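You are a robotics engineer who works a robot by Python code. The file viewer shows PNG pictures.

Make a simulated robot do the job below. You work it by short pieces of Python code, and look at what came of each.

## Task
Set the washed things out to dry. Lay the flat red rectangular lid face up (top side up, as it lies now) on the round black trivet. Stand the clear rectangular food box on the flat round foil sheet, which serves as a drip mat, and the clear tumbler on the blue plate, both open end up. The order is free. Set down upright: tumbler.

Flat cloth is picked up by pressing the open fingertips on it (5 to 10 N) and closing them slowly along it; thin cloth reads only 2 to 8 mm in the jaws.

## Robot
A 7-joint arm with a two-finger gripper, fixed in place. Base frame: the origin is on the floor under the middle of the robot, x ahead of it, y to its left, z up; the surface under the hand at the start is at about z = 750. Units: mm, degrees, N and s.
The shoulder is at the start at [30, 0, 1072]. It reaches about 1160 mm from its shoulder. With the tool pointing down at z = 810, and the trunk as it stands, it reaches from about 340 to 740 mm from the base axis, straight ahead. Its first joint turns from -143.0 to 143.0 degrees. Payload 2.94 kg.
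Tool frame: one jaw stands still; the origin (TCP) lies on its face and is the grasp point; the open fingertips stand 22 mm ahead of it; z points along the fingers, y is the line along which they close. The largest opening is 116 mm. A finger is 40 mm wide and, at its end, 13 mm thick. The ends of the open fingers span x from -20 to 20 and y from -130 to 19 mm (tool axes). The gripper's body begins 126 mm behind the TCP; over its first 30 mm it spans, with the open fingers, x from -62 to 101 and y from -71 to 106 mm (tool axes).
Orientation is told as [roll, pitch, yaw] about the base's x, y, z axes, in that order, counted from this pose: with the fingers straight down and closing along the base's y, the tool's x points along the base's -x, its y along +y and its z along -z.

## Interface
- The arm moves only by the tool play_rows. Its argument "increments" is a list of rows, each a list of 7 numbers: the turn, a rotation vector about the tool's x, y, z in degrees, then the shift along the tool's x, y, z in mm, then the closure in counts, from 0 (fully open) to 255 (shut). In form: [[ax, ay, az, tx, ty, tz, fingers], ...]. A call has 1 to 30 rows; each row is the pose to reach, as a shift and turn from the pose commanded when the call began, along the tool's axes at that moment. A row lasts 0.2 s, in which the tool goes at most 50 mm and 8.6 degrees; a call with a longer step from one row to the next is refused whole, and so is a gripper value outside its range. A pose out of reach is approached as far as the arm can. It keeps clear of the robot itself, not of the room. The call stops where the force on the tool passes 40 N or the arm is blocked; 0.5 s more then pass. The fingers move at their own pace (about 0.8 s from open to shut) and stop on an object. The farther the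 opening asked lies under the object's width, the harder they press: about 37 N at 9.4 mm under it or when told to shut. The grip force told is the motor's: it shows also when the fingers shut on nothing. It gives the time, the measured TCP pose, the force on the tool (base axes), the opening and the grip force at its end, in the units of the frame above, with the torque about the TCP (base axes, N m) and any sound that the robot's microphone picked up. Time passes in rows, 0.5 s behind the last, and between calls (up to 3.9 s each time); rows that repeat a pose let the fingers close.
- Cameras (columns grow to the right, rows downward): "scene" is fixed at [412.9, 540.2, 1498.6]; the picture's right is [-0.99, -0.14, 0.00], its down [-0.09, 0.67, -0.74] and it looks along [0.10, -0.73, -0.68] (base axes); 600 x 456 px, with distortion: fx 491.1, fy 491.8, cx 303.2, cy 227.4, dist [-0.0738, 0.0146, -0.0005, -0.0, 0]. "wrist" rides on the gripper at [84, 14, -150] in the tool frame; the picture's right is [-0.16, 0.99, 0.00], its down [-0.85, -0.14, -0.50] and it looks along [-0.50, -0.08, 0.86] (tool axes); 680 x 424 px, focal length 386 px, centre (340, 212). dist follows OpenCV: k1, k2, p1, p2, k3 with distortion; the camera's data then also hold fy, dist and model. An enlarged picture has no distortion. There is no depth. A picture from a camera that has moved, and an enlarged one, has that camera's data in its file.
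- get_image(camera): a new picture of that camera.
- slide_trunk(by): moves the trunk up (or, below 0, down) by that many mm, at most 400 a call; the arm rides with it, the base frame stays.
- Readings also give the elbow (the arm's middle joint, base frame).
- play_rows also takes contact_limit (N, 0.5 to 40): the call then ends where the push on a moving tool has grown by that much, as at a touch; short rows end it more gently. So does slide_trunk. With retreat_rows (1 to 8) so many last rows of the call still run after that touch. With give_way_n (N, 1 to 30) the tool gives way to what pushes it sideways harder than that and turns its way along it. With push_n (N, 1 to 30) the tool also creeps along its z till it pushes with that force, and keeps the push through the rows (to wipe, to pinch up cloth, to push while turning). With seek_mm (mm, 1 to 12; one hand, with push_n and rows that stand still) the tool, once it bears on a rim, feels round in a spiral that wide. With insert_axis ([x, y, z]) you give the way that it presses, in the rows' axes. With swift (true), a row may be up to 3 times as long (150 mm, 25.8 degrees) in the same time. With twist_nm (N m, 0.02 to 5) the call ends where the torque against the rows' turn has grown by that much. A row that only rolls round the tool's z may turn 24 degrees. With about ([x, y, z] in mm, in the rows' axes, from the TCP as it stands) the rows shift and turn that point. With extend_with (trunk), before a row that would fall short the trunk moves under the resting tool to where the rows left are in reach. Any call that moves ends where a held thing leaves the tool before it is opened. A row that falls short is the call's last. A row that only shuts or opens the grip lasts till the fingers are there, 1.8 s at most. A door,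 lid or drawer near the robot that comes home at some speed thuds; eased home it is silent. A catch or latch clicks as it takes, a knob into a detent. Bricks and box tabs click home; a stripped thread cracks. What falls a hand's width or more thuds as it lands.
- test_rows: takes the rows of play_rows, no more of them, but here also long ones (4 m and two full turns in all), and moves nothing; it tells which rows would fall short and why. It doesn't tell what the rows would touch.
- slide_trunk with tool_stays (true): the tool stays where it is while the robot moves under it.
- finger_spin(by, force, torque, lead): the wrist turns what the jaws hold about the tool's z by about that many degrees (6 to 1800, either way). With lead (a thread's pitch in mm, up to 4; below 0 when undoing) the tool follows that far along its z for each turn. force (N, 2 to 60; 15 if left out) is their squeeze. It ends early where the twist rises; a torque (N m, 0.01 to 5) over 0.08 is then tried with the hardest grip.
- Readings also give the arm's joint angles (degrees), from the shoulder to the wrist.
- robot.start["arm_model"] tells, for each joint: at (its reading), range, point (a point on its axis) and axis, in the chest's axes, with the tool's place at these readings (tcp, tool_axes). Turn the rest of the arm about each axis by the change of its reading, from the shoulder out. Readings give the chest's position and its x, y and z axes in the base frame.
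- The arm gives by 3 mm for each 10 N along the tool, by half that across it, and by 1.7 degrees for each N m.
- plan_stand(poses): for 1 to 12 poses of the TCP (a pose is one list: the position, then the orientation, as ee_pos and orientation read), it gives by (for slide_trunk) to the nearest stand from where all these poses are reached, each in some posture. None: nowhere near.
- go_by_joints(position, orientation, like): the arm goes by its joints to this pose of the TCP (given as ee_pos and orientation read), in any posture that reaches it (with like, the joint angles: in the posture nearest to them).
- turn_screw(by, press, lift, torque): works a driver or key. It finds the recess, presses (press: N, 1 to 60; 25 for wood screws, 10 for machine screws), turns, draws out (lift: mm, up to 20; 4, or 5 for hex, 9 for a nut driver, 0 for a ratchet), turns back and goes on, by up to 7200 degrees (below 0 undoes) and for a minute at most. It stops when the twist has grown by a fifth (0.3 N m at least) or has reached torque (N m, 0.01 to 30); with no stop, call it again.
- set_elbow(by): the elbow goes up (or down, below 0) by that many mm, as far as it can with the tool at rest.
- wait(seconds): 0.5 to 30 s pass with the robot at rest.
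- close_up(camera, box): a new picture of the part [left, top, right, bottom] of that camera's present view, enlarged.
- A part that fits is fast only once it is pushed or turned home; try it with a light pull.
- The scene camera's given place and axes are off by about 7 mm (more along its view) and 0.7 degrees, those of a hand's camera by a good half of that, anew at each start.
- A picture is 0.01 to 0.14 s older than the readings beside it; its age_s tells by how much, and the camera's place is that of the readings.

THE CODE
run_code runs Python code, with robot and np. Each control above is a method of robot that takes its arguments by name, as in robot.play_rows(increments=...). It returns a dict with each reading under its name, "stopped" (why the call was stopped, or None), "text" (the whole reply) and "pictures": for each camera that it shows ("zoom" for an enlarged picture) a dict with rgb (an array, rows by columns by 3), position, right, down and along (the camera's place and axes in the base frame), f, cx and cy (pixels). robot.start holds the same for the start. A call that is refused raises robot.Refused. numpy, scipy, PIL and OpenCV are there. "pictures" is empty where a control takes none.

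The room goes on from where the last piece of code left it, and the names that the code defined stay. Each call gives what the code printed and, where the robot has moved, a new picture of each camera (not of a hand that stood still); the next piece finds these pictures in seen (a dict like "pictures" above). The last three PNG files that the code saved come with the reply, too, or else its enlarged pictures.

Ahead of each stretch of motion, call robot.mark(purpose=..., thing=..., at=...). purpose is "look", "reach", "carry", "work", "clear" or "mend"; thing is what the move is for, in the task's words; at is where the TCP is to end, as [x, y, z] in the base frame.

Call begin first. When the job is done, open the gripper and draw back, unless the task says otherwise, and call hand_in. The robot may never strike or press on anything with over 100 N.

Request:
begin()

```text
The code runs in /workdir/runs/start0.
time: 0.0
ee_pos: [458.6, -134.6, 1066.4]
orientation: [0.0, 0.0, 0.0]
force: [-0.1, -0.3, -0.5]
torque: [-0.01, 0.03, -0.02]
finger_gap: 115.9
finger_force: 0.1
joint angles: [14.2, 7.2, 4.5, 26.5, -10.4, 17.6, -11.2]
elbow: [297.0, -99.8, 1527.7]
trunk travel left (down, up): [-250.0, 240.0]
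chest position: [2.2, -0.2, 1156.3]
chest axes: [[1.0, 0.0002, -0.0015], [-0.0002, 1.0, 0.0006], [0.0015, -0.0006, 1.0]]
at 0 s; pictures: scene, wrist
```

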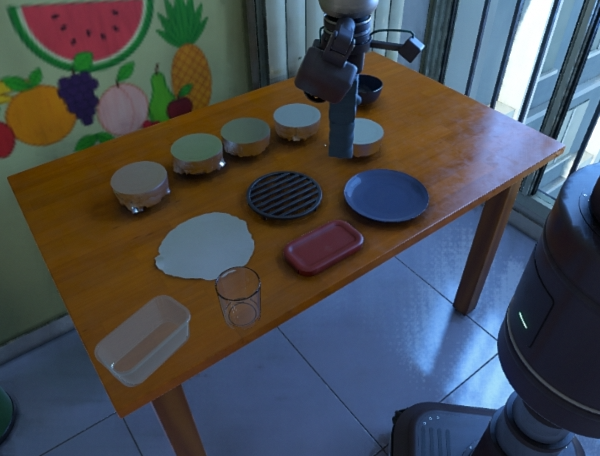

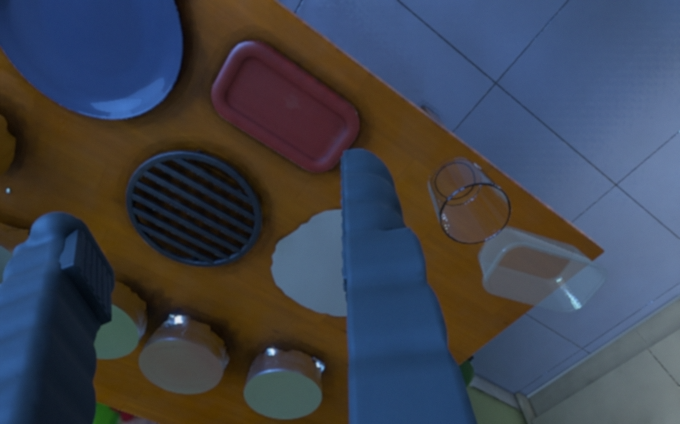

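```python
import numpy as np, cv2, json
from PIL import Image
print(robot.start.keys())
for k,v in robot.start['pictures'].items():
    print(k,{a:(b if a!='rgb' else b.shape) for a,b in v.items()})
print(robot.start['arm_model'])
Z={}
for n,(c,b) in {'s1':('scene',[80,250,280,402]),'s2':('scene',[240,150,440,302]),'s3':('scene',[130,180,290,302])}.items():
    r=robot.close_up(camera=c,box=b)
    Z[n]=r['pictures']['zoom']
    print(n,{a:(b if a!='rgb' else b.shape) for a,b in Z[n].items()})
    Image.fromarray(Z[n]['rgb']).save(n+'.png')
```

```text
dict_keys(['stopped', 'text', 'time', 'ee_pos', 'orientation', 'force', 'torque', 'finger_gap', 'finger_force', 'joint angles', 'elbow', 'trunk travel left (down, up)', 'chest position', 'chest axes', 'pictures', 'arm_model'])
scene {'position': array([ 412.9,  540.2, 1498.6]), 'right': array([-0.9906, -0.137 ,  0.    ]), 'down': array([-0.0925,  0.6693, -0.7372]), 'along': array([ 0.101 , -0.7303, -0.6756]), 'f': 491.1, 'cx': 303.2, 'cy': 227.4, 'fy': 491.8, 'dist': array([-0.0738,  0.0146, -0.0005, -0.    ,  0.    ]), 'model': 'radial', 'age_s': 0.02, 'rgb': (456, 600, 3)}
wrist {'position': array([ 373.5, -120.9, 1215.1]), 'right': array([0.1665, 0.986 , 0.0025]), 'down': array([ 0.852 , -0.1452,  0.5031]), 'along': array([ 0.4964, -0.0817, -0.8643]), 'f': 386.1, 'cx': 340.0, 'cy': 212.0, 'age_s': 0.029, 'rgb': (424, 680, 3)}
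{'at': [14.2, 7.19, 4.47, 26.45, -10.41, 17.6, -11.22], 'range': [[-141.0, 141.0], [-24.0, 37.0], [-36.0, 36.0], [-17.0, 37.0], [-164.0, 164.0], [-39.0, 39.0], [-172.0, 172.0]], 'point': [[28.4, 0.6, -84.0], [52.8, -5.5, 134.8], [99.8, -22.9, 261.5], [293.9, -101.3, 374.1], [347.2, -111.8, 333.0], [454.0, -132.9, 175.7], [454.1, -132.9, 115.7]], 'axis': [[0.0015, -0.0006, -1.0], [0.7361, 2.9083, -0.0005], [1.8043, -0.4568, -0.732], [1.19, 3.775, 0.5774], [0.7829, -0.1546, -0.6027], [0.5817, 2.9431, 0.0006], [0.0023, -0.0002, -1.0]], 'slides': [False, False, False, False, False, False, False], 'tcp': [454.6, -133.0, -87.3], 'tool_axes': [[-1.0, -0.0006, -0.0023], [-0.0006, 1.0, -0.0002], [0.0023, -0.0002, -1.0]]}
s1 {'position': array([ 412.9,  540.2, 1498.6]), 'right': array([-0.9906, -0.137 ,  0.    ]), 'down': array([-0.0925,  0.6693, -0.7372]), 'along': array([ 0.101 , -0.7303, -0.6756]), 'f': 1424.2, 'cx': 665.4, 'cy': -65.5, 'age_s': 0.02, 'rgb': (453, 600, 3)}
s2 {'position': array([ 412.9,  540.2, 1498.6]), 'right': array([-0.9906, -0.137 ,  0.    ]), 'down': array([-0.0925,  0.6693, -0.7372]), 'along': array([ 0.101 , -0.7303, -0.6756]), 'f': 1455.0, 'cx': 189.6, 'cy': 230.6, 'age_s': 0.02, 'rgb': (453, 600, 3)}
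s3 {'position': array([ 412.9,  540.2, 1498.6]), 'right': array([-0.9906, -0.137 ,  0.    ]), 'down': array([-0.0925,  0.6693, -0.7372]), 'along': array([ 0.101 , -0.7303, -0.6756]), 'f': 1807.9, 'cx': 646.6, 'cy': 175.8, 'age_s': 0.02, 'rgb': (453, 600, 3)}
at 0 s; pictures: s1.png, s2.png, s3.png
```

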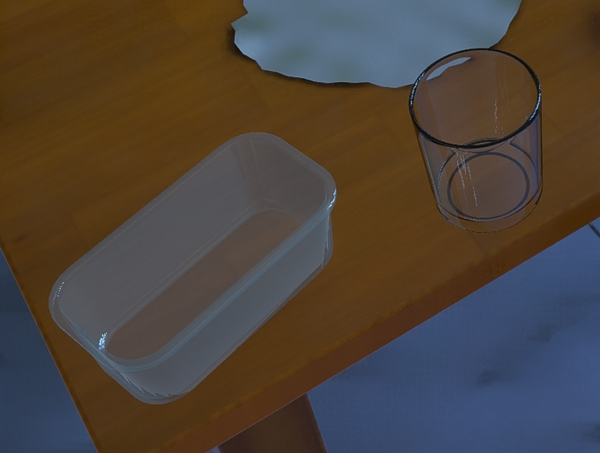

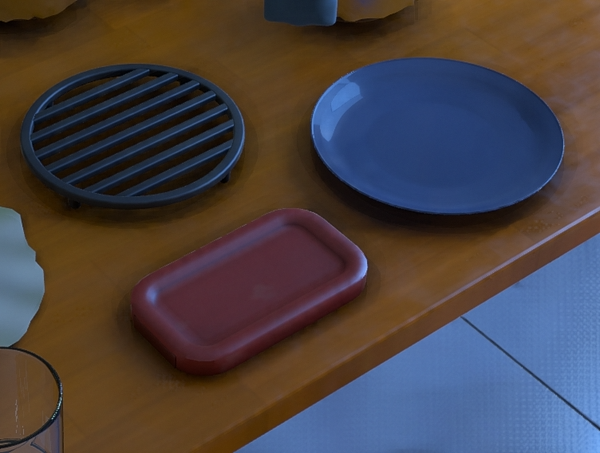

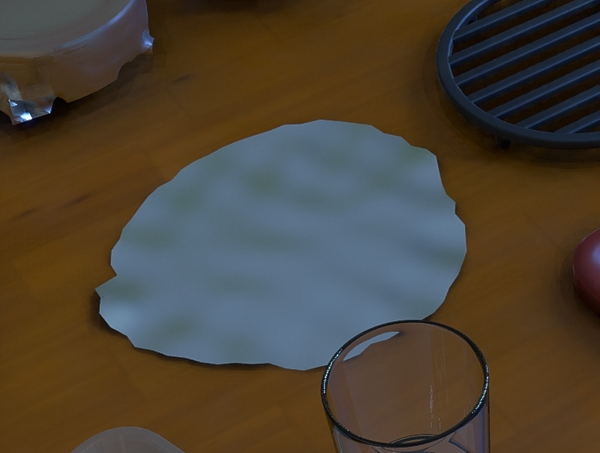

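```python
for n,(c,b) in {'w1':('wrist',[410,140,630,320]),'w2':('wrist',[190,20,390,190]),'w3':('wrist',[100,130,360,330])}.items():
    r=robot.close_up(camera=c,box=b)
    Z[n]=r['pictures']['zoom']
    print(n,{a:(b if a!='rgb' else b.shape) for a,b in Z[n].items()})
    Image.fromarray(Z[n]['rgb']).save(n+'.png')
```

```text
w1 {'position': array([ 373.5, -120.9, 1215.1]), 'right': array([0.1665, 0.986 , 0.0025]), 'down': array([ 0.852 , -0.1452,  0.5031]), 'along': array([ 0.4964, -0.0817, -0.8643]), 'f': 909.5, 'cx': -84.0, 'cy': 169.6, 'age_s': 0.029, 'rgb': (424, 680, 3)}
w2 {'position': array([ 373.5, -120.9, 1215.1]), 'right': array([0.1665, 0.986 , 0.0025]), 'down': array([ 0.852 , -0.1452,  0.5031]), 'along': array([ 0.4964, -0.0817, -0.8643]), 'f': 963.0, 'cx': 464.7, 'cy': 478.9, 'age_s': 0.029, 'rgb': (424, 680, 3)}
w3 {'position': array([ 373.5, -120.9, 1215.1]), 'right': array([0.1665, 0.986 , 0.0025]), 'down': array([ 0.852 , -0.1452,  0.5031]), 'along': array([ 0.4964, -0.0817, -0.8643]), 'f': 818.6, 'cx': 573.2, 'cy': 173.8, 'age_s': 0.029, 'rgb': (424, 680, 3)}
at 0 s; pictures: w1.png, w2.png, w3.png
```

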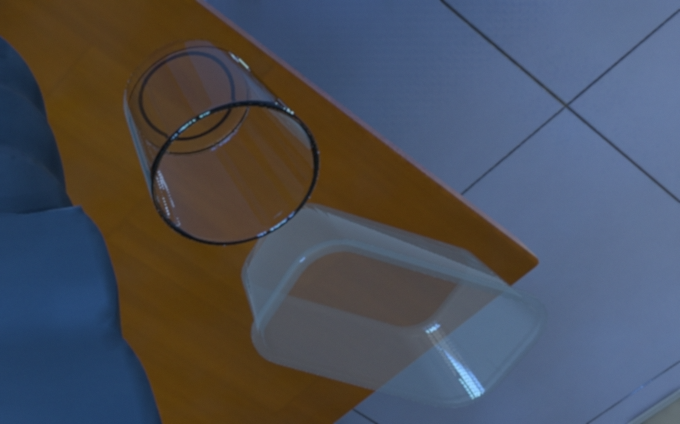

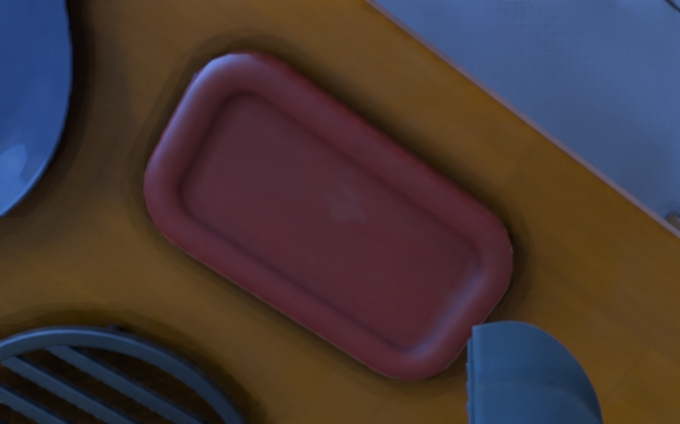

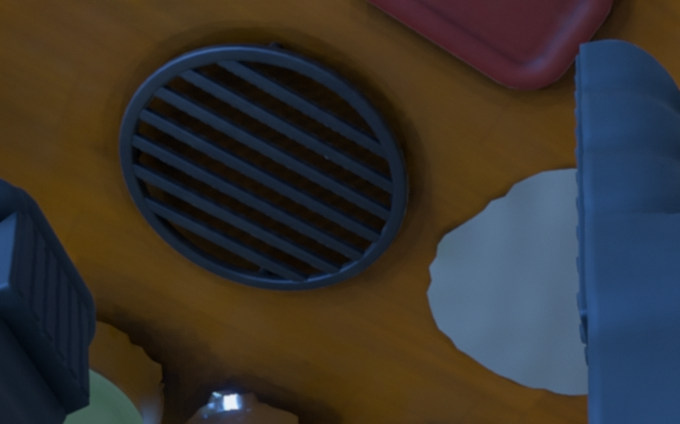

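```python
from scipy.optimize import least_squares
from scipy.spatial.transform import Rotation as Rot
S0=robot.start['pictures']['scene']; W0=robot.start['pictures']['wrist']
def ray(c,u,v):
    x=(u-c['cx'])/c['f']; y=(v-c['cy'])/c.get('fy',c['f'])
    if 'dist' in c and c['dist'] is not None:
        K=np.array([[c['f'],0,c['cx']],[0,c.get('fy',c['f']),c['cy']],[0,0,1]])
        x,y=cv2.undistortPoints(np.array([[[u,v]]],float),K,np.array(c['dist'],float))[0,0]
    d=np.array(c['along'])+x*np.array(c['right'])+y*np.array(c['down'])
    return np.array(c['position'],float),d/np.linalg.norm(d)
def onz(c,u,v,z):
    p,d=ray(c,u,v); return p+d*(z-p[2])/d[2]
def proj(c,P):
    P=np.atleast_2d(P)-np.array(c['position'])
    z=P@np.array(c['along']); x=P@np.array(c['right'])/z; y=P@np.array(c['down'])/z
    if 'dist' in c and c['dist'] is not None:
        k1,k2,p1,p2,k3=c['dist']; r2=x*x+y*y; g=1+k1*r2+k2*r2*r2+k3*r2**3
        x,y=x*g+2*p1*x*y+p2*(r2+2*x*x),y*g+p1*(r2+2*y*y)+2*p2*x*y
    return np.c_[c['cx']+c['f']*x,c['cy']+c.get('fy',c['f'])*y]
def tri(*obs):
    A=np.zeros((3,3));b=np.zeros(3);R=[]
    for c,u,v in obs:
        p,d=ray(c,u,v);M=np.eye(3)-np.outer(d,d);A+=M;b+=M@p;R.append((p,M))
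    X=np.linalg.solve(A,b)
    return X,[round(float(np.linalg.norm(M@(X-p))),1) for p,M in R]
np.set_printoptions(precision=1,suppress=True)
print('table corner',tri((S0,122,416),(Z['w1'],538,262)))
print('lid mark',tri((Z['s2'],262,292),(Z['w2'],345,205)))
def circfit(obs,x0):
    def res(q):
        out=[]
        for c,pts in obs:
            for u,v in pts:
                P=onz(c,u,v,q[2]); out.append(np.hypot(P[0]-q[0],P[1]-q[1])-q[3])
        return out
    s=least_squares(res,x0); return s.x,np.array(s.fun)
print('tumbler rim',circfit([(Z['s1'],[(410,103),(425,70),(480,49),(525,63),(541,95),(525,128),(470,147),(430,135)]),(Z['w1'],[(152,180),(175,133),(245,102),(300,122),(317,160),(298,208),(225,243),(175,228)])],[550,170,840,40]))
print('trivet',circfit([(Z['s2'],[(21,138),(50,88),(135,64),(210,83),(245,130),(215,180),(125,206),(50,185)]),(Z['w3'],[(120,145),(150,78),(235,45),(340,78),(408,185),(370,265),(285,290),(170,245)])],[550,-150,770,80]))
print('plate',circfit([(Z['s2'],[(311,125),(340,77),(415,58),(510,78),(564,145),(530,196),(450,214),(350,184)]),(W0,[(183,40),(175,85),(150,110),(115,119),(70,110),(30,83),(0,48)])],[420,-250,770,100]))
for n,p in {'c1':(122,416),'c2':(8,177),'c3':(564,151),'c4':(374,50)}.items(): print(n,onz(S0,*p,750))
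```

```text
table corner (array([763.5, 211.4, 747.7]), [9.1, 9.1])
lid mark (array([ 468.8, -190.8,  772.9]), [7.0, 7.0])
tumbler rim (array([608.3,  -7.5, 846.7,  38.8]), array([-3.3, -4.2, -2.2,  1.6,  4.7,  5.9,  2.7, -1. ,  0.5, -3. , -5.6,
       -4.9, -1.7,  2.3,  5. ,  3.4]))
trivet (array([ 586.9, -344.4,  783.3,   87.2]), array([-5.7, -5.6, -1.5,  2.9,  7.6,  7.2,  5.3,  0.1, -0.9, -5.5, -7.4,
       -7.5, -2.1,  2.7,  5.7,  4.8]))
plate (array([ 349.9, -376. ,  783.5,  101.8]), array([-9.6, -7.9, -6.8, -0.9,  3.3,  2.4, -1.3, -7.3, -2.4,  4.4,  7. ,
        8. ,  7.7,  3.6, -0.1]))
c1 [752.9 217.  750. ]
c2 [1317.1 -356.   750. ]
c3 [-152.9 -680.5  750. ]
c4 [  395.2 -1289.1   750. ]
at 0 s; pictures: none, as the robot has not moved
```

```python
for n,(c,b) in {'s4':('scene',[270,10,470,165]),'s5':('scene',[300,90,400,166]),'w4':('wrist',[0,0,340,212])}.items():
    r=robot.close_up(camera=c,box=b)
    Z[n]=r['pictures']['zoom']
    im=Z[n]['rgb'].astype(float)/255
    Image.fromarray((im**0.65*255).astype(np.uint8)).save(n+'.png')
tcp=np.array(robot.start['ee_pos'])
for y in (0,13,19,-116,-130):
  for x in (-20,20):
    P=tcp+[x,y,-22]
    print(x,y,proj(Z['s5'],P),proj(W0,P))
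```

```text
-20 0 [[263.4 384.8]] [[333.4 151.4]]
20 0 [[120.3 373.7]] [[346.9 222.9]]
-20 13 [[259.8 411.4]] [[360.9 146.9]]
20 13 [[115. 400.]] [[371.7 219.3]]
-20 19 [[258.1 423.8]] [[373.7 144.9]]
20 19 [[112.5 412.3]] [[383.2 217.6]]
-20 -116 [[292.2 172.9]] [[101.8 188.5]]
20 -116 [[162.5 163.8]] [[136.6 253.3]]
-20 -130 [[295.3 150. ]] [[ 75.5 192.8]]
20 -130 [[167.  141.1]] [[112.5 256.8]]
at 0 s; pictures: s4.png, s5.png, w4.png
```

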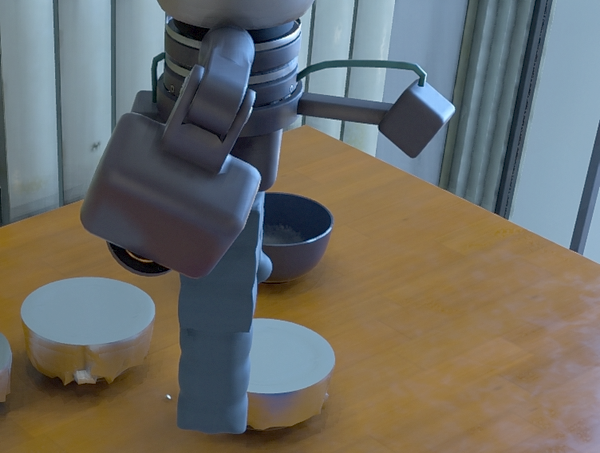

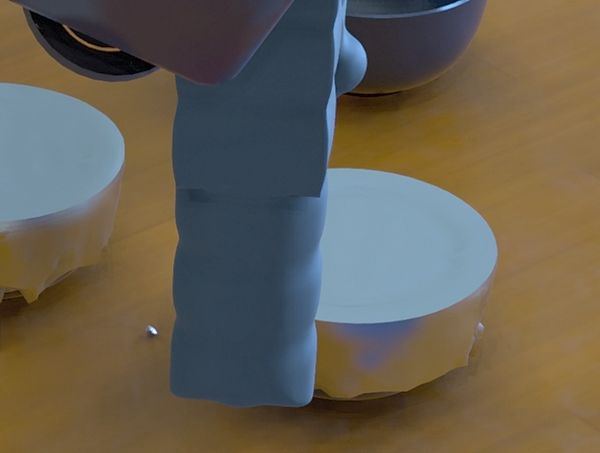

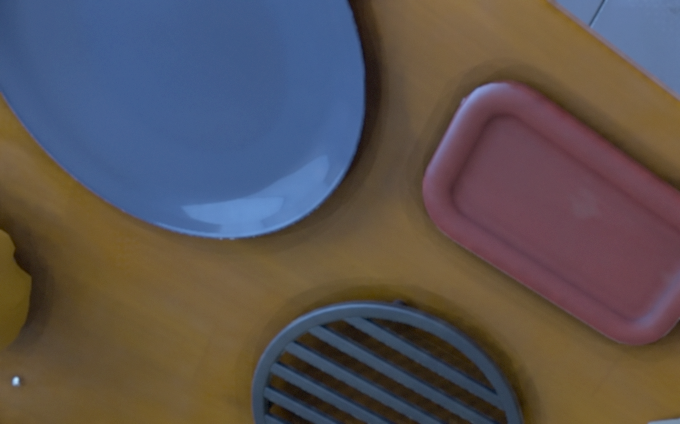

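```python
def save(n,c,g=0.6):
    im=c['rgb'].astype(float)/255
    Image.fromarray((im**g*255).astype(np.uint8)).save(n+'.png')
for n,(c,b) in {'w5':('wrist',[0,190,260,424]),'w6':('wrist',[300,130,500,330])}.items():
    r=robot.close_up(camera=c,box=b)
    Z[n]=r['pictures']['zoom']; save(n,Z[n])
    print(n,{a:b for a,b in Z[n].items() if a in('f','cx','cy')})
```

```text
w5 {'f': 699.6, 'cx': 616.1, 'cy': 39.9}
w6 {'f': 818.6, 'cx': 212.8, 'cy': 173.8}
at 0 s; pictures: w5.png, w6.png
```

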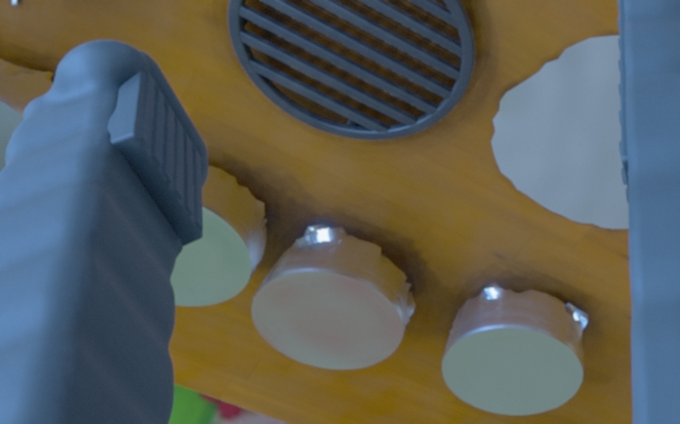

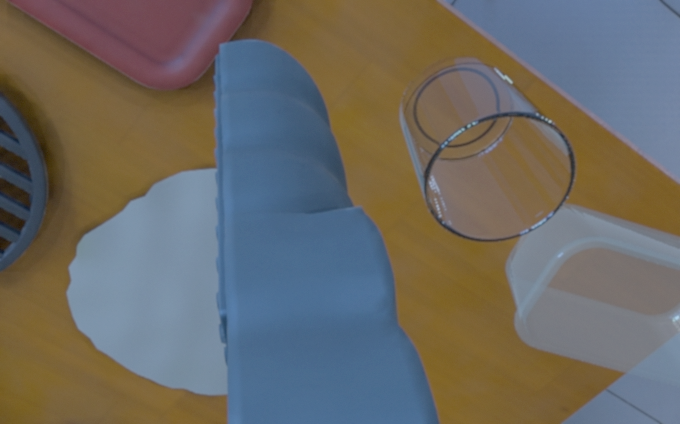

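```python
def Rtool(o): return Rot.from_euler('xyz',o,degrees=True).as_matrix()@np.diag([-1.,1,-1])
R0=Rtool(robot.start['orientation'])
def ontoolx(c,u,v,x,tcp=tcp,R=R0):
    p,d=ray(c,u,v); p=R.T@(p-tcp); d=R.T@d
    return p+d*(x-p[0])/d[0]
print(R0.T@(W0['position']-tcp))
for nm,uv,xs in [('tip',(100,40),(20,15)),('tipin',(145,58),(20,15)),('pad near front',(140,72),(20,17,15)),('pad near rear',(135,140),(20,17,15)),('pad far front',(207,150),(-20,-17,-15)),('pad far rear',(200,238),(-20,-17,-15))]:
    print(nm,[ontoolx(Z['w5'],*uv,x) for x in xs])
for nm,uv,xs in [('tip in',(220,44),(20,18)),('tip out',(262,40),(20,18)),('pad',(215,58),(20,17)),('padrear',(222,345),(-20,-17,17))]:
    print(nm,[ontoolx(Z['w6'],*uv,x) for x in xs])
```

```text
[  85.1   13.7 -148.7]
tip [array([  20. , -127.3,    2.2]), array([  15. , -138.1,   13.8])]
tipin [array([  20. , -106.4,  -12. ]), array([  15. , -115.6,   -1.5])]
pad near front [array([  20. , -103.4,  -18.7]), array([  17. , -108.8,  -12.7]), array([  15. , -112.4,   -8.7])]
pad near rear [array([ 20. , -87.2, -46.1]), array([ 17. , -91.8, -41.4]), array([ 15. , -94.9, -38.2])]
pad far front [array([ -20. , -120.6,    6.4]), array([ -17. , -116.7,    1.9]), array([ -15. , -114.2,   -1. ])]
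pad far rear [array([ -20. , -103. ,  -29.7]), array([-17. , -99.7, -33.1]), array([-15. , -97.5, -35.3])]
tip in [array([20. ,  4.7, 20.7]), array([18. ,  4.5, 25.9])]
tip out [array([20. , 13.9, 19.1]), array([18. , 13.9, 24.3])]
pad [array([20. ,  3.6, 13.1]), array([17. ,  3.1, 20.6])]
padrear [array([-20. ,  -2. , -30.8]), array([-17. ,  -1.5, -34.1]), array([ 17. ,   3.5, -72.3])]
at 0 s; pictures: none, as the robot has not moved
```

```python
for n,(c,b) in {'s6':('scene',[272,208,374,286]),'s7':('scene',[85,288,217,388]),'s8':('scene',[190,256,290,332])}.items():
    r=robot.close_up(camera=c,box=b)
    Z[n]=r['pictures']['zoom']; save(n,Z[n])
    print(n,{a:b for a,b in Z[n].items() if a in('f','cx','cy')})
```

```text
s6 {'f': 2848.3, 'cx': 184.5, 'cy': 112.6}
s7 {'f': 2152.0, 'cx': 978.6, 'cy': -266.3}
s8 {'f': 2901.9, 'cx': 675.9, 'cy': -169.0}
at 0 s; pictures: s6.png, s7.png, s8.png
```

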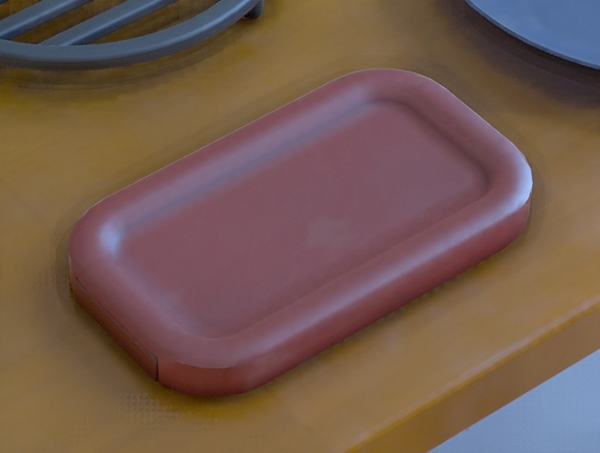

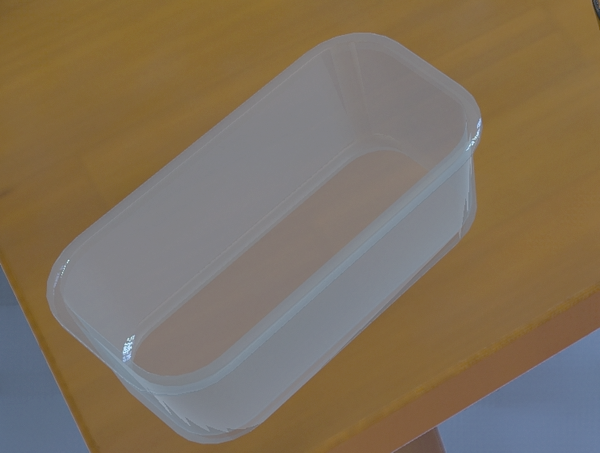

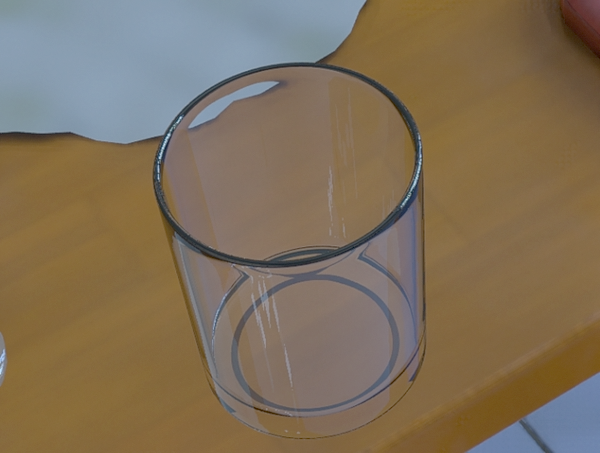

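```python
for n in Z: Z[n]['kind']='s' if n[0]=='s' else 'w'; Z[n]['R']=R0
S0['kind']='s'; W0['kind']='w'; W0['R']=R0
def corr(c,cal):
    d=dict(c)
    if c['kind']=='s': dp=cal[0:3]; dr=np.radians(cal[3:6])
    else: dp=c['R']@cal[6:9]; dr=c['R']@np.radians(cal[9:12])
    M=Rot.from_rotvec(dr).as_matrix()
    d['position']=np.array(c['position'])+dp
    for k in('right','down','along'): d[k]=M@np.array(c[k])
    return d
def sd_rr(P,cx,cy,yaw,L,Wd,r):
    a=np.radians(yaw); d=P[:2]-[cx,cy]
    x=abs(d[0]*np.cos(a)+d[1]*np.sin(a))-(L/2-r); y=abs(-d[0]*np.sin(a)+d[1]*np.cos(a))-(Wd/2-r)
    return np.hypot(max(x,0),max(y,0))+min(max(x,y),0)-r
circles={'tumb':([608,-7,846,39],[('s8',[(153,176),(175,120),(230,78),(295,63),(370,78),(410,118),(423,165),(400,215),(345,252),(270,267),(205,253),(167,220)]),('w1',[(150,180),(173,131),(245,100),(301,120),(319,160),(299,210),(225,245),(174,229)])]),
 'triv':([587,-344,775,87],[('s2',[(21,138),(50,88),(135,64),(210,83),(245,130),(215,180),(125,206),(50,185)]),('w3',[(120,145),(150,78),(235,45),(340,78),(408,185),(370,265),(285,290),(170,245)])]),
 'plate':([350,-376,775,100],[('s2',[(311,125),(340,77),(415,58),(510,78),(564,145),(530,196),(450,214),(350,184)]),('w4',[(350,2),(365,80),(350,160),(300,218),(230,238),(140,220),(60,166),(0,93)])])}
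rrs={'lid':([468,-190,762,45,165,95,25],[('s6',[(70,245),(95,203),(200,148),(300,95),(380,68),(430,79),(480,117),(525,160),(532,190),(180,362),(120,322)]),('w2',[(145,185),(170,122),(205,66),(245,52),(290,69),(380,133),(470,196),(512,250),(495,305),(445,367),(405,379),(370,367),(270,303),(170,240)])]),
 'box':([715,100,815,45,165,95,25],[('s7',[(47,290),(70,243),(200,141),(310,51),(360,32),(400,43),(440,72),(475,100),(482,125),(465,158),(340,270),(220,373),(170,394),(130,380),(90,348)]),('w1',[(253,335),(275,295),(300,255),(330,241),(420,262),(510,291),(545,315),(520,358),(480,400),(455,406),(360,384),(275,361)])])}
points={'corner':([760,212,750],[('S0',122,416),('w1',538,262)]),
 'mark':([468,-190,760],[('s6',325,233),('w2',345,205)]),
 'speck':([600,-500,751],[('s5',151,330),('w4',16,381)])}
Z['S0']=S0; Z['W0']=W0
known=[('s5',(171,397),tcp+[20,9,-22],2.0),('s5',(312,405),tcp+[-20,9,-22],2.0)]
knownw=[]
def unpack(x):
    i=12; o={}
    for D in (circles,rrs,points):
        for k,v in D.items(): n=len(v[0]); o[k]=x[i:i+n]; i+=n
    return x[:12],o
def resid(x,verbose=False):
    cal,o=unpack(x); C={k:corr(c,cal) for k,c in Z.items()}
    out=list(cal/np.array([4,4,4,.45,.45,.45,2.5,2.5,2.5,.28,.28,.28]))
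    for k,v in circles.items():
        q=o[k]; r=[]
        for c,pts in v[1]:
            for u,w in pts:
                P=onz(C[c],u,w,q[2]); r.append(np.hypot(P[0]-q[0],P[1]-q[1])-q[3])
        out+=list(np.array(r)/1.2)
        if verbose: print(k,q,np.array(r))
    for k,v in rrs.items():
        q=o[k]; r=[]
        for c,pts in v[1]:
            for u,w in pts:
                r.append(sd_rr(onz(C[c],u,w,q[2]),q[0],q[1],*q[3:]))
        out+=list(np.array(r)/1.5)
        if verbose: print(k,q,np.array(r))
    for k,v in points.items():
        r=[]
        for c,u,w in v[1]:
            p,d=ray(C[c],u,w); e=o[k]-p; e=e-d*(e@d); r+=list(e)
        out+=list(np.array(r)/1.2)
        if verbose: print(k,o[k],np.array(r))
    out.append((o['corner'][2]-750)/3); out.append((o['speck'][2]-o['corner'][2]-2)/2)
    for c,uv,P,s in known:
        p,d=ray(C[c],*uv); e=P-p; e=e-d*(e@d); out+=list(e/s)
        if verbose: print('known',e)
    # fixed jaw face lies in tool y=0 (pad), seen nearly edge-on
    for uv,xx in [((215,58),15),((219,320),-15)]:
        e=ontoolx(C['w6'],*uv,xx)[1]; out.append(e/1.5)
        if verbose: print('face',round(e,1))
    return np.array(out)
def solve():
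    x0=np.concatenate([np.zeros(12)]+[np.array(v[0],float) for D in (circles,rrs,points) for v in D.values()])
    s=least_squares(resid,x0,loss='soft_l1'); resid(s.x,True)
    cal,o=unpack(s.x); print('cal',np.round(cal,2).tolist()); return cal,o
cal,obj=solve()
```

```text
tumb [617.7  -6.2 843.5  39.9] [ 0.1 -0.3  0.   0.1  0.  -1.   0.   0.1 -0.7 -0.4  0.2  0.   0.2  1.
  0.6 -0.1  0.1  0.5  0.3 -0.9]
triv [ 601.6 -356.1  768.8   89.7] [-1.1  0.3  0.4 -0.5  0.6 -0.5  0.7  0.2 -0.1 -0.6  0.3 -0.2  0.2 -0.3
 -0.   0.4]
plate [ 361.8 -386.5  773.1   99.5] [-0.4  1.  -1.7 -1.   0.4  0.4 -0.4 -1.6  1.1  0.1 -0.5 -0.   0.4  1.1
  0.3  0.1]
lid [ 487.6 -201.5  768.    45.4  169.2   98.9   31.6] [ 0.1  0.2 -0.1  0.5  0.4  0.2 -0.1 -0.4  0.2 -0.4  1.5  0.1 -0.2 -0.1
  0.3  0.  -0.1  0.2 -0.2 -0.4 -0.3  0.1 -0.1 -0.8 -0.2]
box [759.   98.4 811.1  61.4 161.9  89.2  24.2] [-0.3  0.5 -0.2  0.7  0.5  0.3 -0.1 -0.4 -0.3 -0.1  0.5 -0.2  0.6 -0.5
  0.3 -0.9 -0.7  1.5  0.7  0.1 -0.6 -1.   0.1  1.2 -0.8 -0.5 -0. ]
corner [773.5 216.4 748.3] [ 7.5 -1.1  4.  -2.7  2.1 -0.8]
mark [ 478.4 -193.8  765.2] [-0.5  0.1 -0.1  0.5 -0.1  0.1]
speck [ 532.4 -602.3  751.1] [ 0.4  0.5 -0.6 -0.4 -0.4  0.3]
known [ 1.1 -0.4  0.8]
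known [-0.2  0.1 -0.1]
face 2.9
face -1.6
cal [3.79, -3.98, -0.33, 0.17, -0.18, 0.78, -0.02, -0.06, -4.01, -0.07, 0.09, -0.02]
at 0 s; pictures: none, as the robot has not moved
```

```python
for n,(c,b) in {'s9':('scene',[80,370,180,446]),'w7':('wrist',[260,200,360,320])}.items():
    r=robot.close_up(camera=c,box=b)
    Z[n]=r['pictures']['zoom']; save(n,Z[n]); Z[n]['kind']=n[0]; Z[n]['R']=R0
C={k:corr(c,cal) for k,c in Z.items()}
foilpx=[(95,289),(116,274),(111,262),(122,232),(150,195),(185,167),(230,144),(285,126),(320,120),(372,125),(403,137),(436,155),(442,186),(455,202),(466,225),(466,255),(450,290),(434,314),(305,370),(268,364),(215,364),(165,356),(133,346),(100,316)]
FP=np.array([onz(C['s3'],u,v,752) for u,v in foilpx]); print(FP[:,:2].tolist().__len__())
m=cv2.moments(FP[:,:2].astype(np.float32)); print(m['m10']/m['m00'],m['m01']/m['m00'],np.sqrt(m['m00']/np.pi))
fc=np.array([m['m10']/m['m00'],m['m01']/m['m00']]); print(np.c_[np.degrees(np.arctan2(*(FP[:,:2]-fc).T[::-1])),np.linalg.norm(FP[:,:2]-fc,axis=1)].T)
```

```text
24
739.9079485198644 -178.54749876001932 102.93474732342465
[[  29.    24.4   18.5    4.5  -14.8  -32.3  -51.1  -71.3  -83.1 -100.9
  -113.4 -128.1 -142.8 -152.4 -164.4 -178.2  165.9  155.2  111.4   99.8
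    82.9   66.9   56.5   40.1]
 [ 112.9  100.2  102.9  100.6   98.4   97.8   98.7  103.8  107.9  109.2
   107.9  108.8   97.2   99.7  103.2  105.   105.3  107.5  103.3   96.4
   100.   106.2  111.8  115.3]]
at 0 s; pictures: s9.png, w7.png
```

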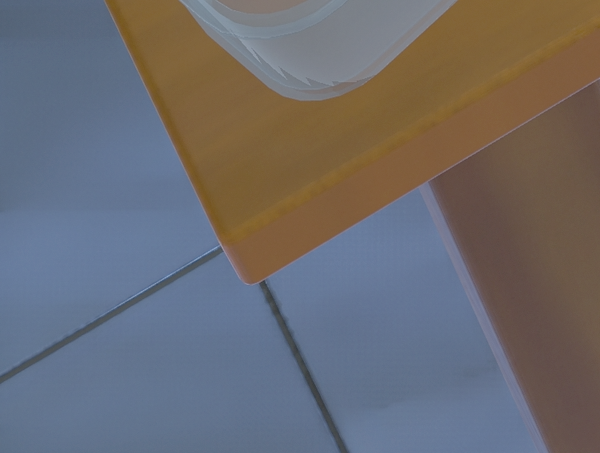

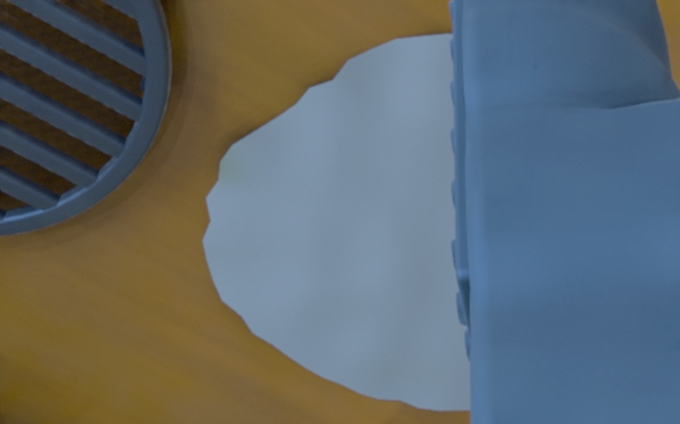

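```python
points['corner']=([773,216,750],[('s9',228,246),('w1',538,262)])
points['f1']=([650,-230,753],[('s3',455,202),('w7',308,88)])
points['f2']=([670,-260,753],[('s3',436,155),('w7',230,145)])
cal,obj=solve()
def Rg(yaw,lean=0,pitch=0):
    return Rot.from_euler('z',yaw,degrees=True).as_matrix()@np.diag([-1.,1,-1])@Rot.from_euler('x',-lean,degrees=True).as_matrix()@Rot.from_euler('y',pitch,degrees=True).as_matrix()
def ori(R): return Rot.from_matrix(R@np.diag([-1.,1,-1])).as_euler('xyz',degrees=True)
def ydir(yaw): return np.array([-np.sin(np.radians(yaw)),np.cos(np.radians(yaw)),0])
poses=[]
for c,yaw,hw,z,lean in [((759,98),61,45,815,9),((759,98),61,45,900,9),((740,-178),61,45,815,9),((740,-178),61,45,900,9),((617,-6),30,40,825,0),((362,-386),-20,40,830,0),((362,-386),-20,40,950,0),((487,-201),45,50,775,4),((601,-356),45,50,795,4),((601,-356),45,50,900,4)]:
    p=np.array([*c,z])+hw*ydir(yaw); poses.append([*p.tolist(),*ori(Rg(yaw,lean)).tolist()])
print(robot.plan_stand(poses=poses)['text'])
for p in poses: print(np.array(p),robot.plan_stand(poses=[p])['text'])
```

```text
tumb [617.9  -6.5 842.3  39.9] [ 0.1 -0.3  0.   0.1  0.1 -1.   0.1  0.1 -0.6 -0.4  0.2  0.   0.1  0.9
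  0.5 -0.2  0.   0.5  0.4 -0.9]
triv [ 601.9 -356.9  767.8   89.8] [-1.   0.3  0.5 -0.4  0.6 -0.5  0.7  0.3 -0.1 -0.7  0.3 -0.2  0.2 -0.4
 -0.1  0.4]
plate [ 361.7 -386.6  773.1   99.5] [-0.3  1.  -1.6 -0.9  0.5  0.4 -0.3 -1.4  1.   0.  -0.5 -0.1  0.3  1.1
  0.2 -0. ]
lid [ 487.6 -201.9  767.3   45.5  169.4   98.9   31.6] [ 0.   0.1 -0.1  0.5  0.5  0.2  0.  -0.3  0.3 -0.3  1.5 -0.  -0.3 -0.2
  0.2  0.  -0.1  0.2 -0.3 -0.4 -0.3  0.1 -0.  -0.8 -0.2]
box [759.5  98.3 809.6  61.5 162.2  89.4  24.2] [-0.4  0.3 -0.3  0.6  0.4  0.3 -0.  -0.3 -0.2  0.   0.7 -0.1  0.7 -0.4
  0.3 -0.9 -0.8  1.3  0.5 -0.  -0.8 -1.2  0.   1.3 -0.6 -0.3  0.1]
corner [775.3 213.9 748.6] [ 0.5 -0.6  0.5 -0.5  0.6 -0. ]
mark [ 478.4 -194.3  764.4] [-0.4  0.1 -0.1  0.4 -0.1  0.1]
speck [ 532.4 -602.2  751.2] [ 0.2  0.4 -0.5 -0.2 -0.4  0.3]
f1 [ 651.2 -222.8  753.2] [ 0.1 -0.   0.1 -0.1  0.  -0.1]
f2 [ 671.6 -259.9  755.4] [ 0. -0.  0. -0.  0. -0.]
known [ 1.  -0.5  0.8]
known [-0.2  0.  -0.1]
face 2.7
face -1.8
cal [3.55, -3.25, 0.11, 0.17, -0.13, 0.84, 0.08, -0.1, -3.13, -0.02, 0.07, -0.01]
by: None
[719.6 119.8 815.    9.    0.   61. ] by: None
[719.6 119.8 900.    9.    0.   61. ] by: None
[ 700.6 -156.2  815.     9.     0.    61. ] by: None
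[ 700.6 -156.2  900.     9.     0.    61. ] by: None
[597.   28.6 825.    0.    0.   30. ] by: 0.0
[ 375.7 -348.4  830.     0.     0.   -20. ] by: 0.0
[ 375.7 -348.4  950.     0.     0.   -20. ] by: 0.0
[ 451.6 -165.6  775.     4.     0.    45. ] by: 0.0
[ 565.6 -320.6  795.     4.     0.    45. ] by: 0.0
[ 565.6 -320.6  900.     4.     0.    45. ] by: 0.0
at 0 s; pictures: scene, wrist
```

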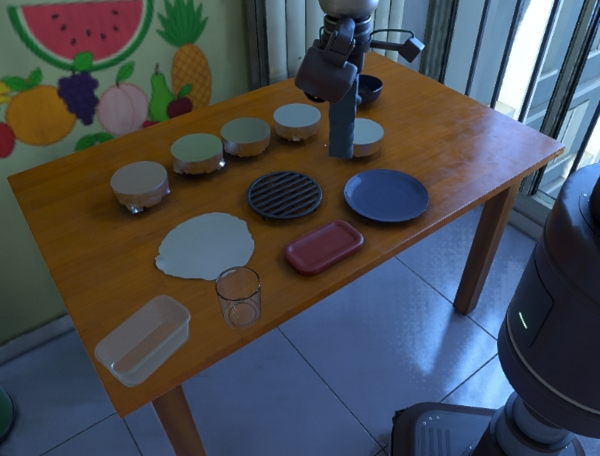

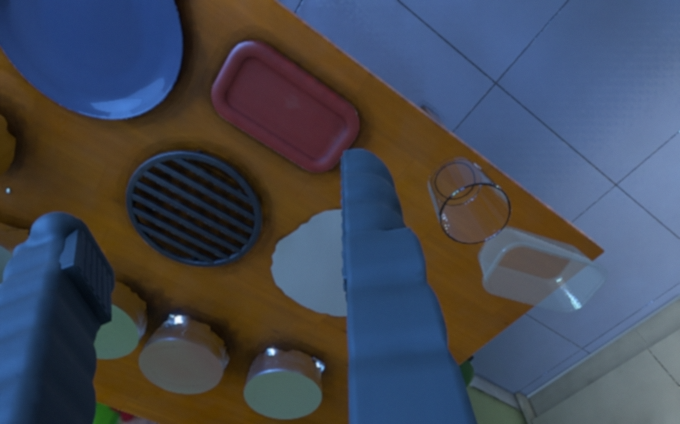

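```python
def pose(p,R): return [*map(float,p),*map(float,ori(R))]
for yaw,fy in ((61,38),(-119,-142)):
  for lean in (0,5,9):
    for pitch in (0,10,18):
        sg=1 if yaw>0 else -1
        out=[]
        for c,yw in (((759,98),yaw),((740,-178),fy)):
            R=Rg(yw,lean,-sg*pitch)
            ps=[pose(np.array([*c,z])+45*ydir(yw),R) for z in (810,880)]
            out.append(robot.plan_stand(poses=ps)['text'])
        print(yaw,lean,pitch,np.round(Rg(yaw,lean,-sg*pitch)[:,2],2).tolist(),out)
```

```text
61 0 0 [0.0, 0.0, -1.0] ['by: 0.0', 'by: 0.0']
61 0 10 [0.08, 0.15, -0.98] ['by: 0.0', 'by: 0.0']
61 0 18 [0.15, 0.27, -0.95] ['by: 0.0', 'by: 0.0']
61 5 0 [-0.08, 0.04, -1.0] ['by: 0.0', 'by: 0.0']
61 5 10 [0.01, 0.19, -0.98] ['by: 0.0', 'by: 0.0']
61 5 18 [0.08, 0.31, -0.95] ['by: 0.0', 'by: 0.0']
61 9 0 [-0.14, 0.08, -0.99] ['by: None', 'by: None']
61 9 10 [-0.05, 0.23, -0.97] ['by: 0.0', 'by: 0.0']
61 9 18 [0.02, 0.34, -0.94] ['by: 0.0', 'by: 0.0']
-119 0 0 [0.0, 0.0, -1.0] ['by: None', 'by: None']
-119 0 10 [0.08, 0.15, -0.98] ['by: None', 'by: None']
-119 0 18 [0.15, 0.27, -0.95] ['by: 0.0', 'by: 0.0']
-119 5 0 [0.08, -0.04, -1.0] ['by: None', 'by: None']
-119 5 10 [0.16, 0.11, -0.98] ['by: 0.0', 'by: 0.0']
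-119 5 18 [0.22, 0.23, -0.95] ['by: 0.0', 'by: 0.0']
-119 9 0 [0.14, -0.08, -0.99] ['by: None', 'by: -100.0']
-119 9 10 [0.22, 0.08, -0.97] ['by: 0.0', 'by: 0.0']
-119 9 18 [0.28, 0.2, -0.94] ['by: 0.0', 'by: 0.0']
at 0 s; pictures: scene, wrist
```

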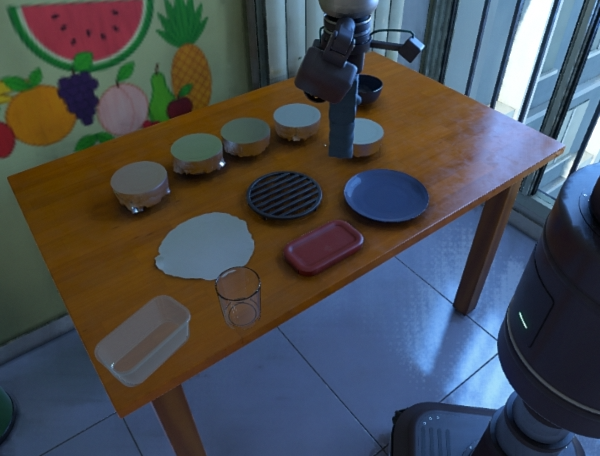

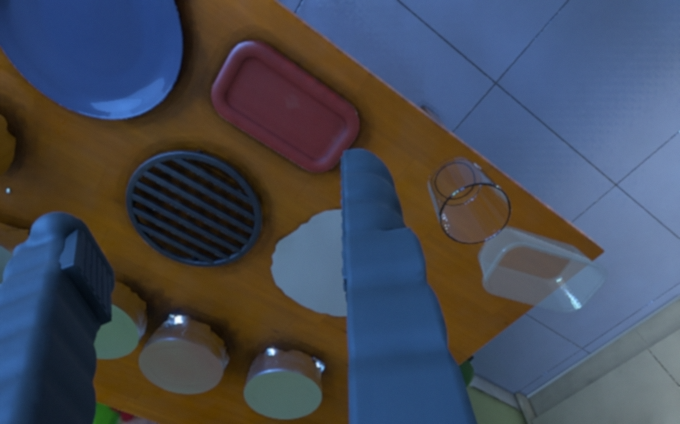

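```python
from scipy.spatial.transform import Slerp
class St: pass
st=St(); st.p=np.array(robot.start['ee_pos'],float); st.R=R0.copy(); st.f=0; st.last=robot.start
def sync(r=None):
    r=r or st.last; st.p=np.array(r['ee_pos'],float); st.R=Rtool(r['orientation'])
def mkpath(wps,v=40,w=7.0,blend=40,ease=(True,True),rot_span=(0,1),f_end=None,f_span=(0,1),Rend=None,nmin=2):
    """wps: positions after the current one; corners are rounded; the turn is spread over rot_span of the way"""
    P=[st.p]+[np.array(q,float) for q in wps]; pts=[P[0]]
    for i in range(1,len(P)-1):
        a,b,c=P[i-1],P[i],P[i+1]; la=np.linalg.norm(b-a); lc=np.linalg.norm(c-b)
        bl=blend[i-1] if hasattr(blend,'__len__') else blend
        da=min(bl,la*(0.9 if i==1 else 0.5)); dc=min(bl,lc*(0.9 if i==len(P)-2 else 0.5))
        A=b+(a-b)/la*da; Cc=b+(c-b)/lc*dc
        for t in np.linspace(0,1,20): pts.append((1-t)**2*A+2*t*(1-t)*b+t*t*Cc)
    pts.append(P[-1]); pts=np.array(pts)
    s=np.r_[0,np.cumsum(np.linalg.norm(np.diff(pts,axis=0),axis=1)+1e-9)]; L=s[-1]
    Rend=st.R if Rend is None else Rend
    rv=Rot.from_matrix(st.R.T@Rend).as_rotvec()
    f_end=st.f if f_end is None else f_end
    def sm(u,sp): 
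        t=np.clip((u-sp[0])/(sp[1]-sp[0]),0,1); return 0.5*t+0.5*t*t*(3-2*t)
    for n in range(nmin,61):
        k=np.arange(n)+0.5; sp=np.ones(n); ramp=min(3.0,n/2)
        if ease[0]: sp=np.minimum(sp,k/ramp+0.08)
        if ease[1]: sp=np.minimum(sp,(n-k)/ramp+0.08)
        u=np.cumsum(sp)/sp.sum()
        ur=sm(u,rot_span)
        if np.diff(np.r_[0,u]).max()*L<=v and np.diff(np.r_[0,ur]).max()*np.degrees(np.linalg.norm(rv))<=w: break
    out=[]
    for ui,uri in zip(u,ur):
        p=np.array([np.interp(ui*L,s,pts[:,j]) for j in range(3)])
        out.append((p,st.R@Rot.from_rotvec(rv*uri).as_matrix(),st.f+(f_end-st.f)*np.clip((ui-f_span[0])/(f_span[1]-f_span[0]),0,1)))
    return out
def rows(path): return [[*np.degrees(Rot.from_matrix(st.R.T@R).as_rotvec()).tolist(),*(st.R.T@(p-st.p)).tolist(),int(round(f))] for p,R,f in path]
def test(path):
    r=robot.test_rows(increments=rows(path)); print(len(path),'rows:',r['text']); return r
def show(r):
    print({k:r.get(k) for k in('stopped','time','ee_pos','orientation','force','torque','finger_gap','finger_force','joint angles')})
    ex=[l for l in r['text'].split('\n') if not any(l.startswith(k) for k in('time','ee_pos','orientation','force:','torque','finger_','joint angles','elbow','trunk travel','chest'))]
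    if ex: print(ex)
def play(path,**kw):
    r=robot.play_rows(increments=rows(path),**kw); st.last=r; show(r)
    if r['stopped']: sync(r); st.f=path[-1][2]
    else: st.p,st.R,st.f=path[-1][0].copy(),path[-1][1].copy(),path[-1][2]
    return r
def snap(n,cam,box=None,g=0.6):
    r=robot.close_up(camera=cam,box=box) if box else robot.get_image(camera=cam)
    c=r['pictures']['zoom' if box else cam]; c['kind']=cam[0]; c['R']=Rtool(st.last['orientation']); c['tcp']=np.array(st.last['ee_pos'])
    Z[n]=c; save(n,c,g); return c
bx=obj['box']; Rb=Rg(bx[3],4,0)
pg=np.array([bx[0],bx[1],bx[2]])+(bx[5]/2+9)*ydir(bx[3])
hov=pg-Rb[:,2]*85
path=mkpath([hov+[-25,-15,70],hov],v=42,Rend=Rb,blend=90,rot_span=(0,0.9))
print(hov); t=test(path)
t2=test(mkpath([hov,pg-8*ydir(bx[3])],Rend=Rb,rot_span=(0,0.7)))
```

```text
[717.5 121.1 894.4]
15 rows: every row is in reach
19 rows: every row is in reach
at 0 s; pictures: scene, wrist
```

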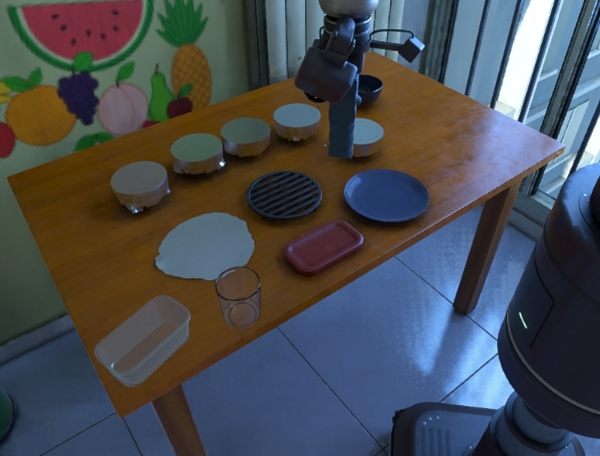

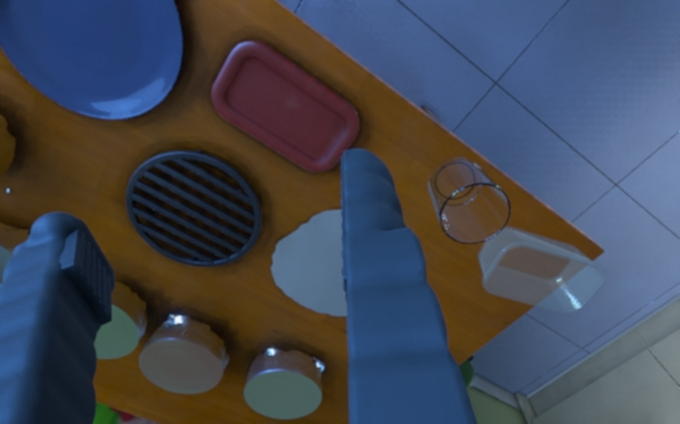

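```python
robot.mark(purpose='reach',thing='clear rectangular food box',at=hov.tolist())
r=play(path)
snap('wA','wrist'); snap('sA','scene',[40,190,290,400])
```

```text
{'stopped': None, 'time': 3.5, 'ee_pos': [714.6, 122.5, 895.6], 'orientation': [4.1, 0.2, 61.4], 'force': [0.1, -0.6, -0.4], 'torque': [0.05, -0.02, 0.03], 'finger_gap': 115.9, 'finger_force': 0.2, 'joint angles': [-15.9, 28.0, 4.7, 3.0, 1.3, 29.0, -54.9]}
["joints allow a turn about the tool's z of: [230.0, -120.0]"]
at 4 s; pictures: scene, wrist, wA.png, sA.png
```

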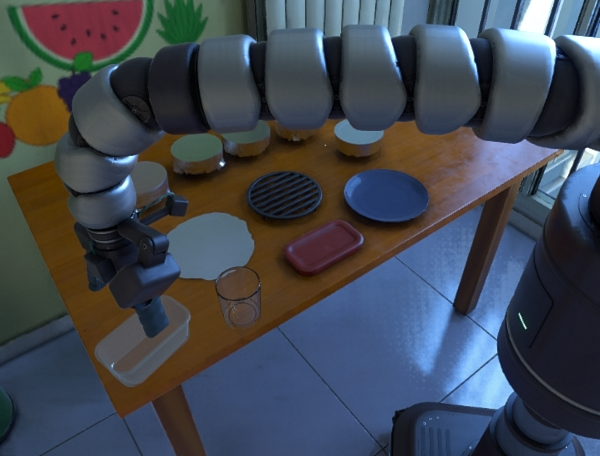

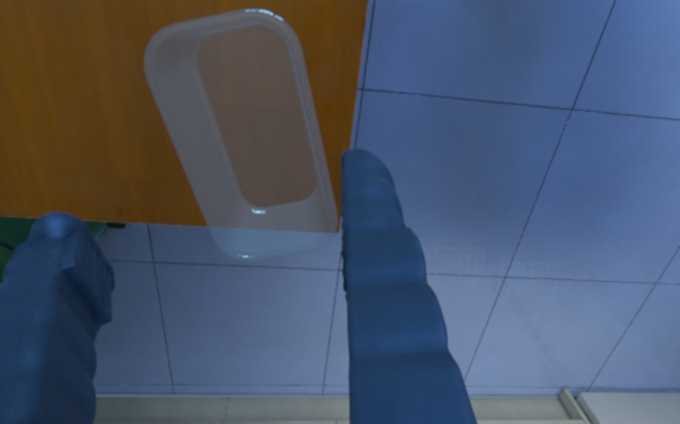

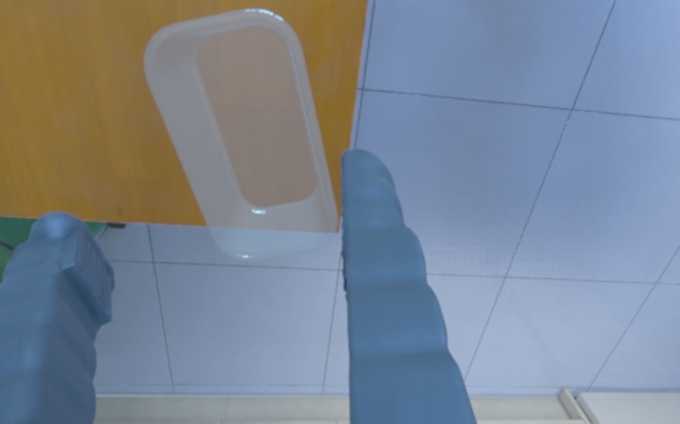

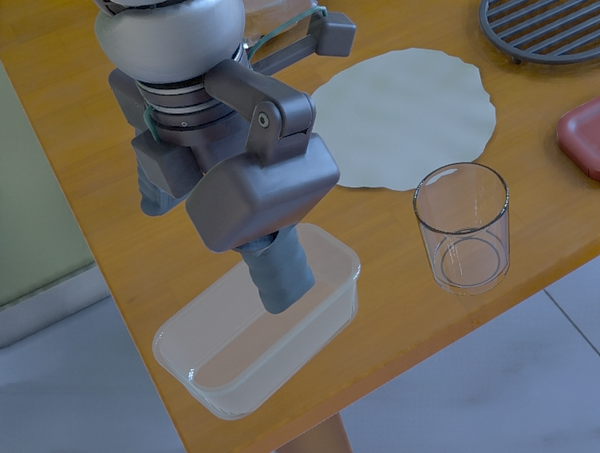

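```python
c=snap('wB','wrist',[100,0,400,270],g=0.8); snap('sB','scene',[80,250,200,345])
def overlay(n,polys,out='ov'):
    c=corr(Z[n],cal); im=(255*(Z[n]['rgb']/255.)**0.7).astype(np.uint8).copy()
    for P in polys:
        for u,v in proj(c,P): 
            if abs(u)<5000 and abs(v)<5000: cv2.circle(im,(int(round(u)),int(round(v))),1,(0,255,0),-1)
    Image.fromarray(im).save(out+'.png')
def rrpoly(q,z=None,n=6):
    cx,cy,zz,yaw,L,Wd,r=q; a=np.radians(yaw); pts=[]
    for i,(sx,sy) in enumerate([(1,1),(-1,1),(-1,-1),(1,-1)]):
        for t in np.linspace(0,np.pi/2,n): pts.append([sx*(L/2-r)+r*np.cos(t+i*np.pi/2),sy*(Wd/2-r)+r*np.sin(t+i*np.pi/2)])
    for t in np.linspace(-1,1,9): pts+= [[t*(L/2-r),Wd/2],[t*(L/2-r),-Wd/2],[L/2,t*(Wd/2-r)],[-L/2,t*(Wd/2-r)]]
    pts=np.array(pts)@np.array([[np.cos(a),np.sin(a)],[-np.sin(a),np.cos(a)]])+[cx,cy]
    return np.c_[pts,np.full(len(pts),zz if z is None else z)]
def cpoly(q,n=48):
    t=np.linspace(0,2*np.pi,n,endpoint=False); return np.c_[q[0]+q[3]*np.cos(t),q[1]+q[3]*np.sin(t),np.full(n,q[2])]
overlay('wB',[rrpoly(obj['box']),[obj['corner']]])
```

```text
at 4 s; pictures: wB.png, sB.png, ov.png
```

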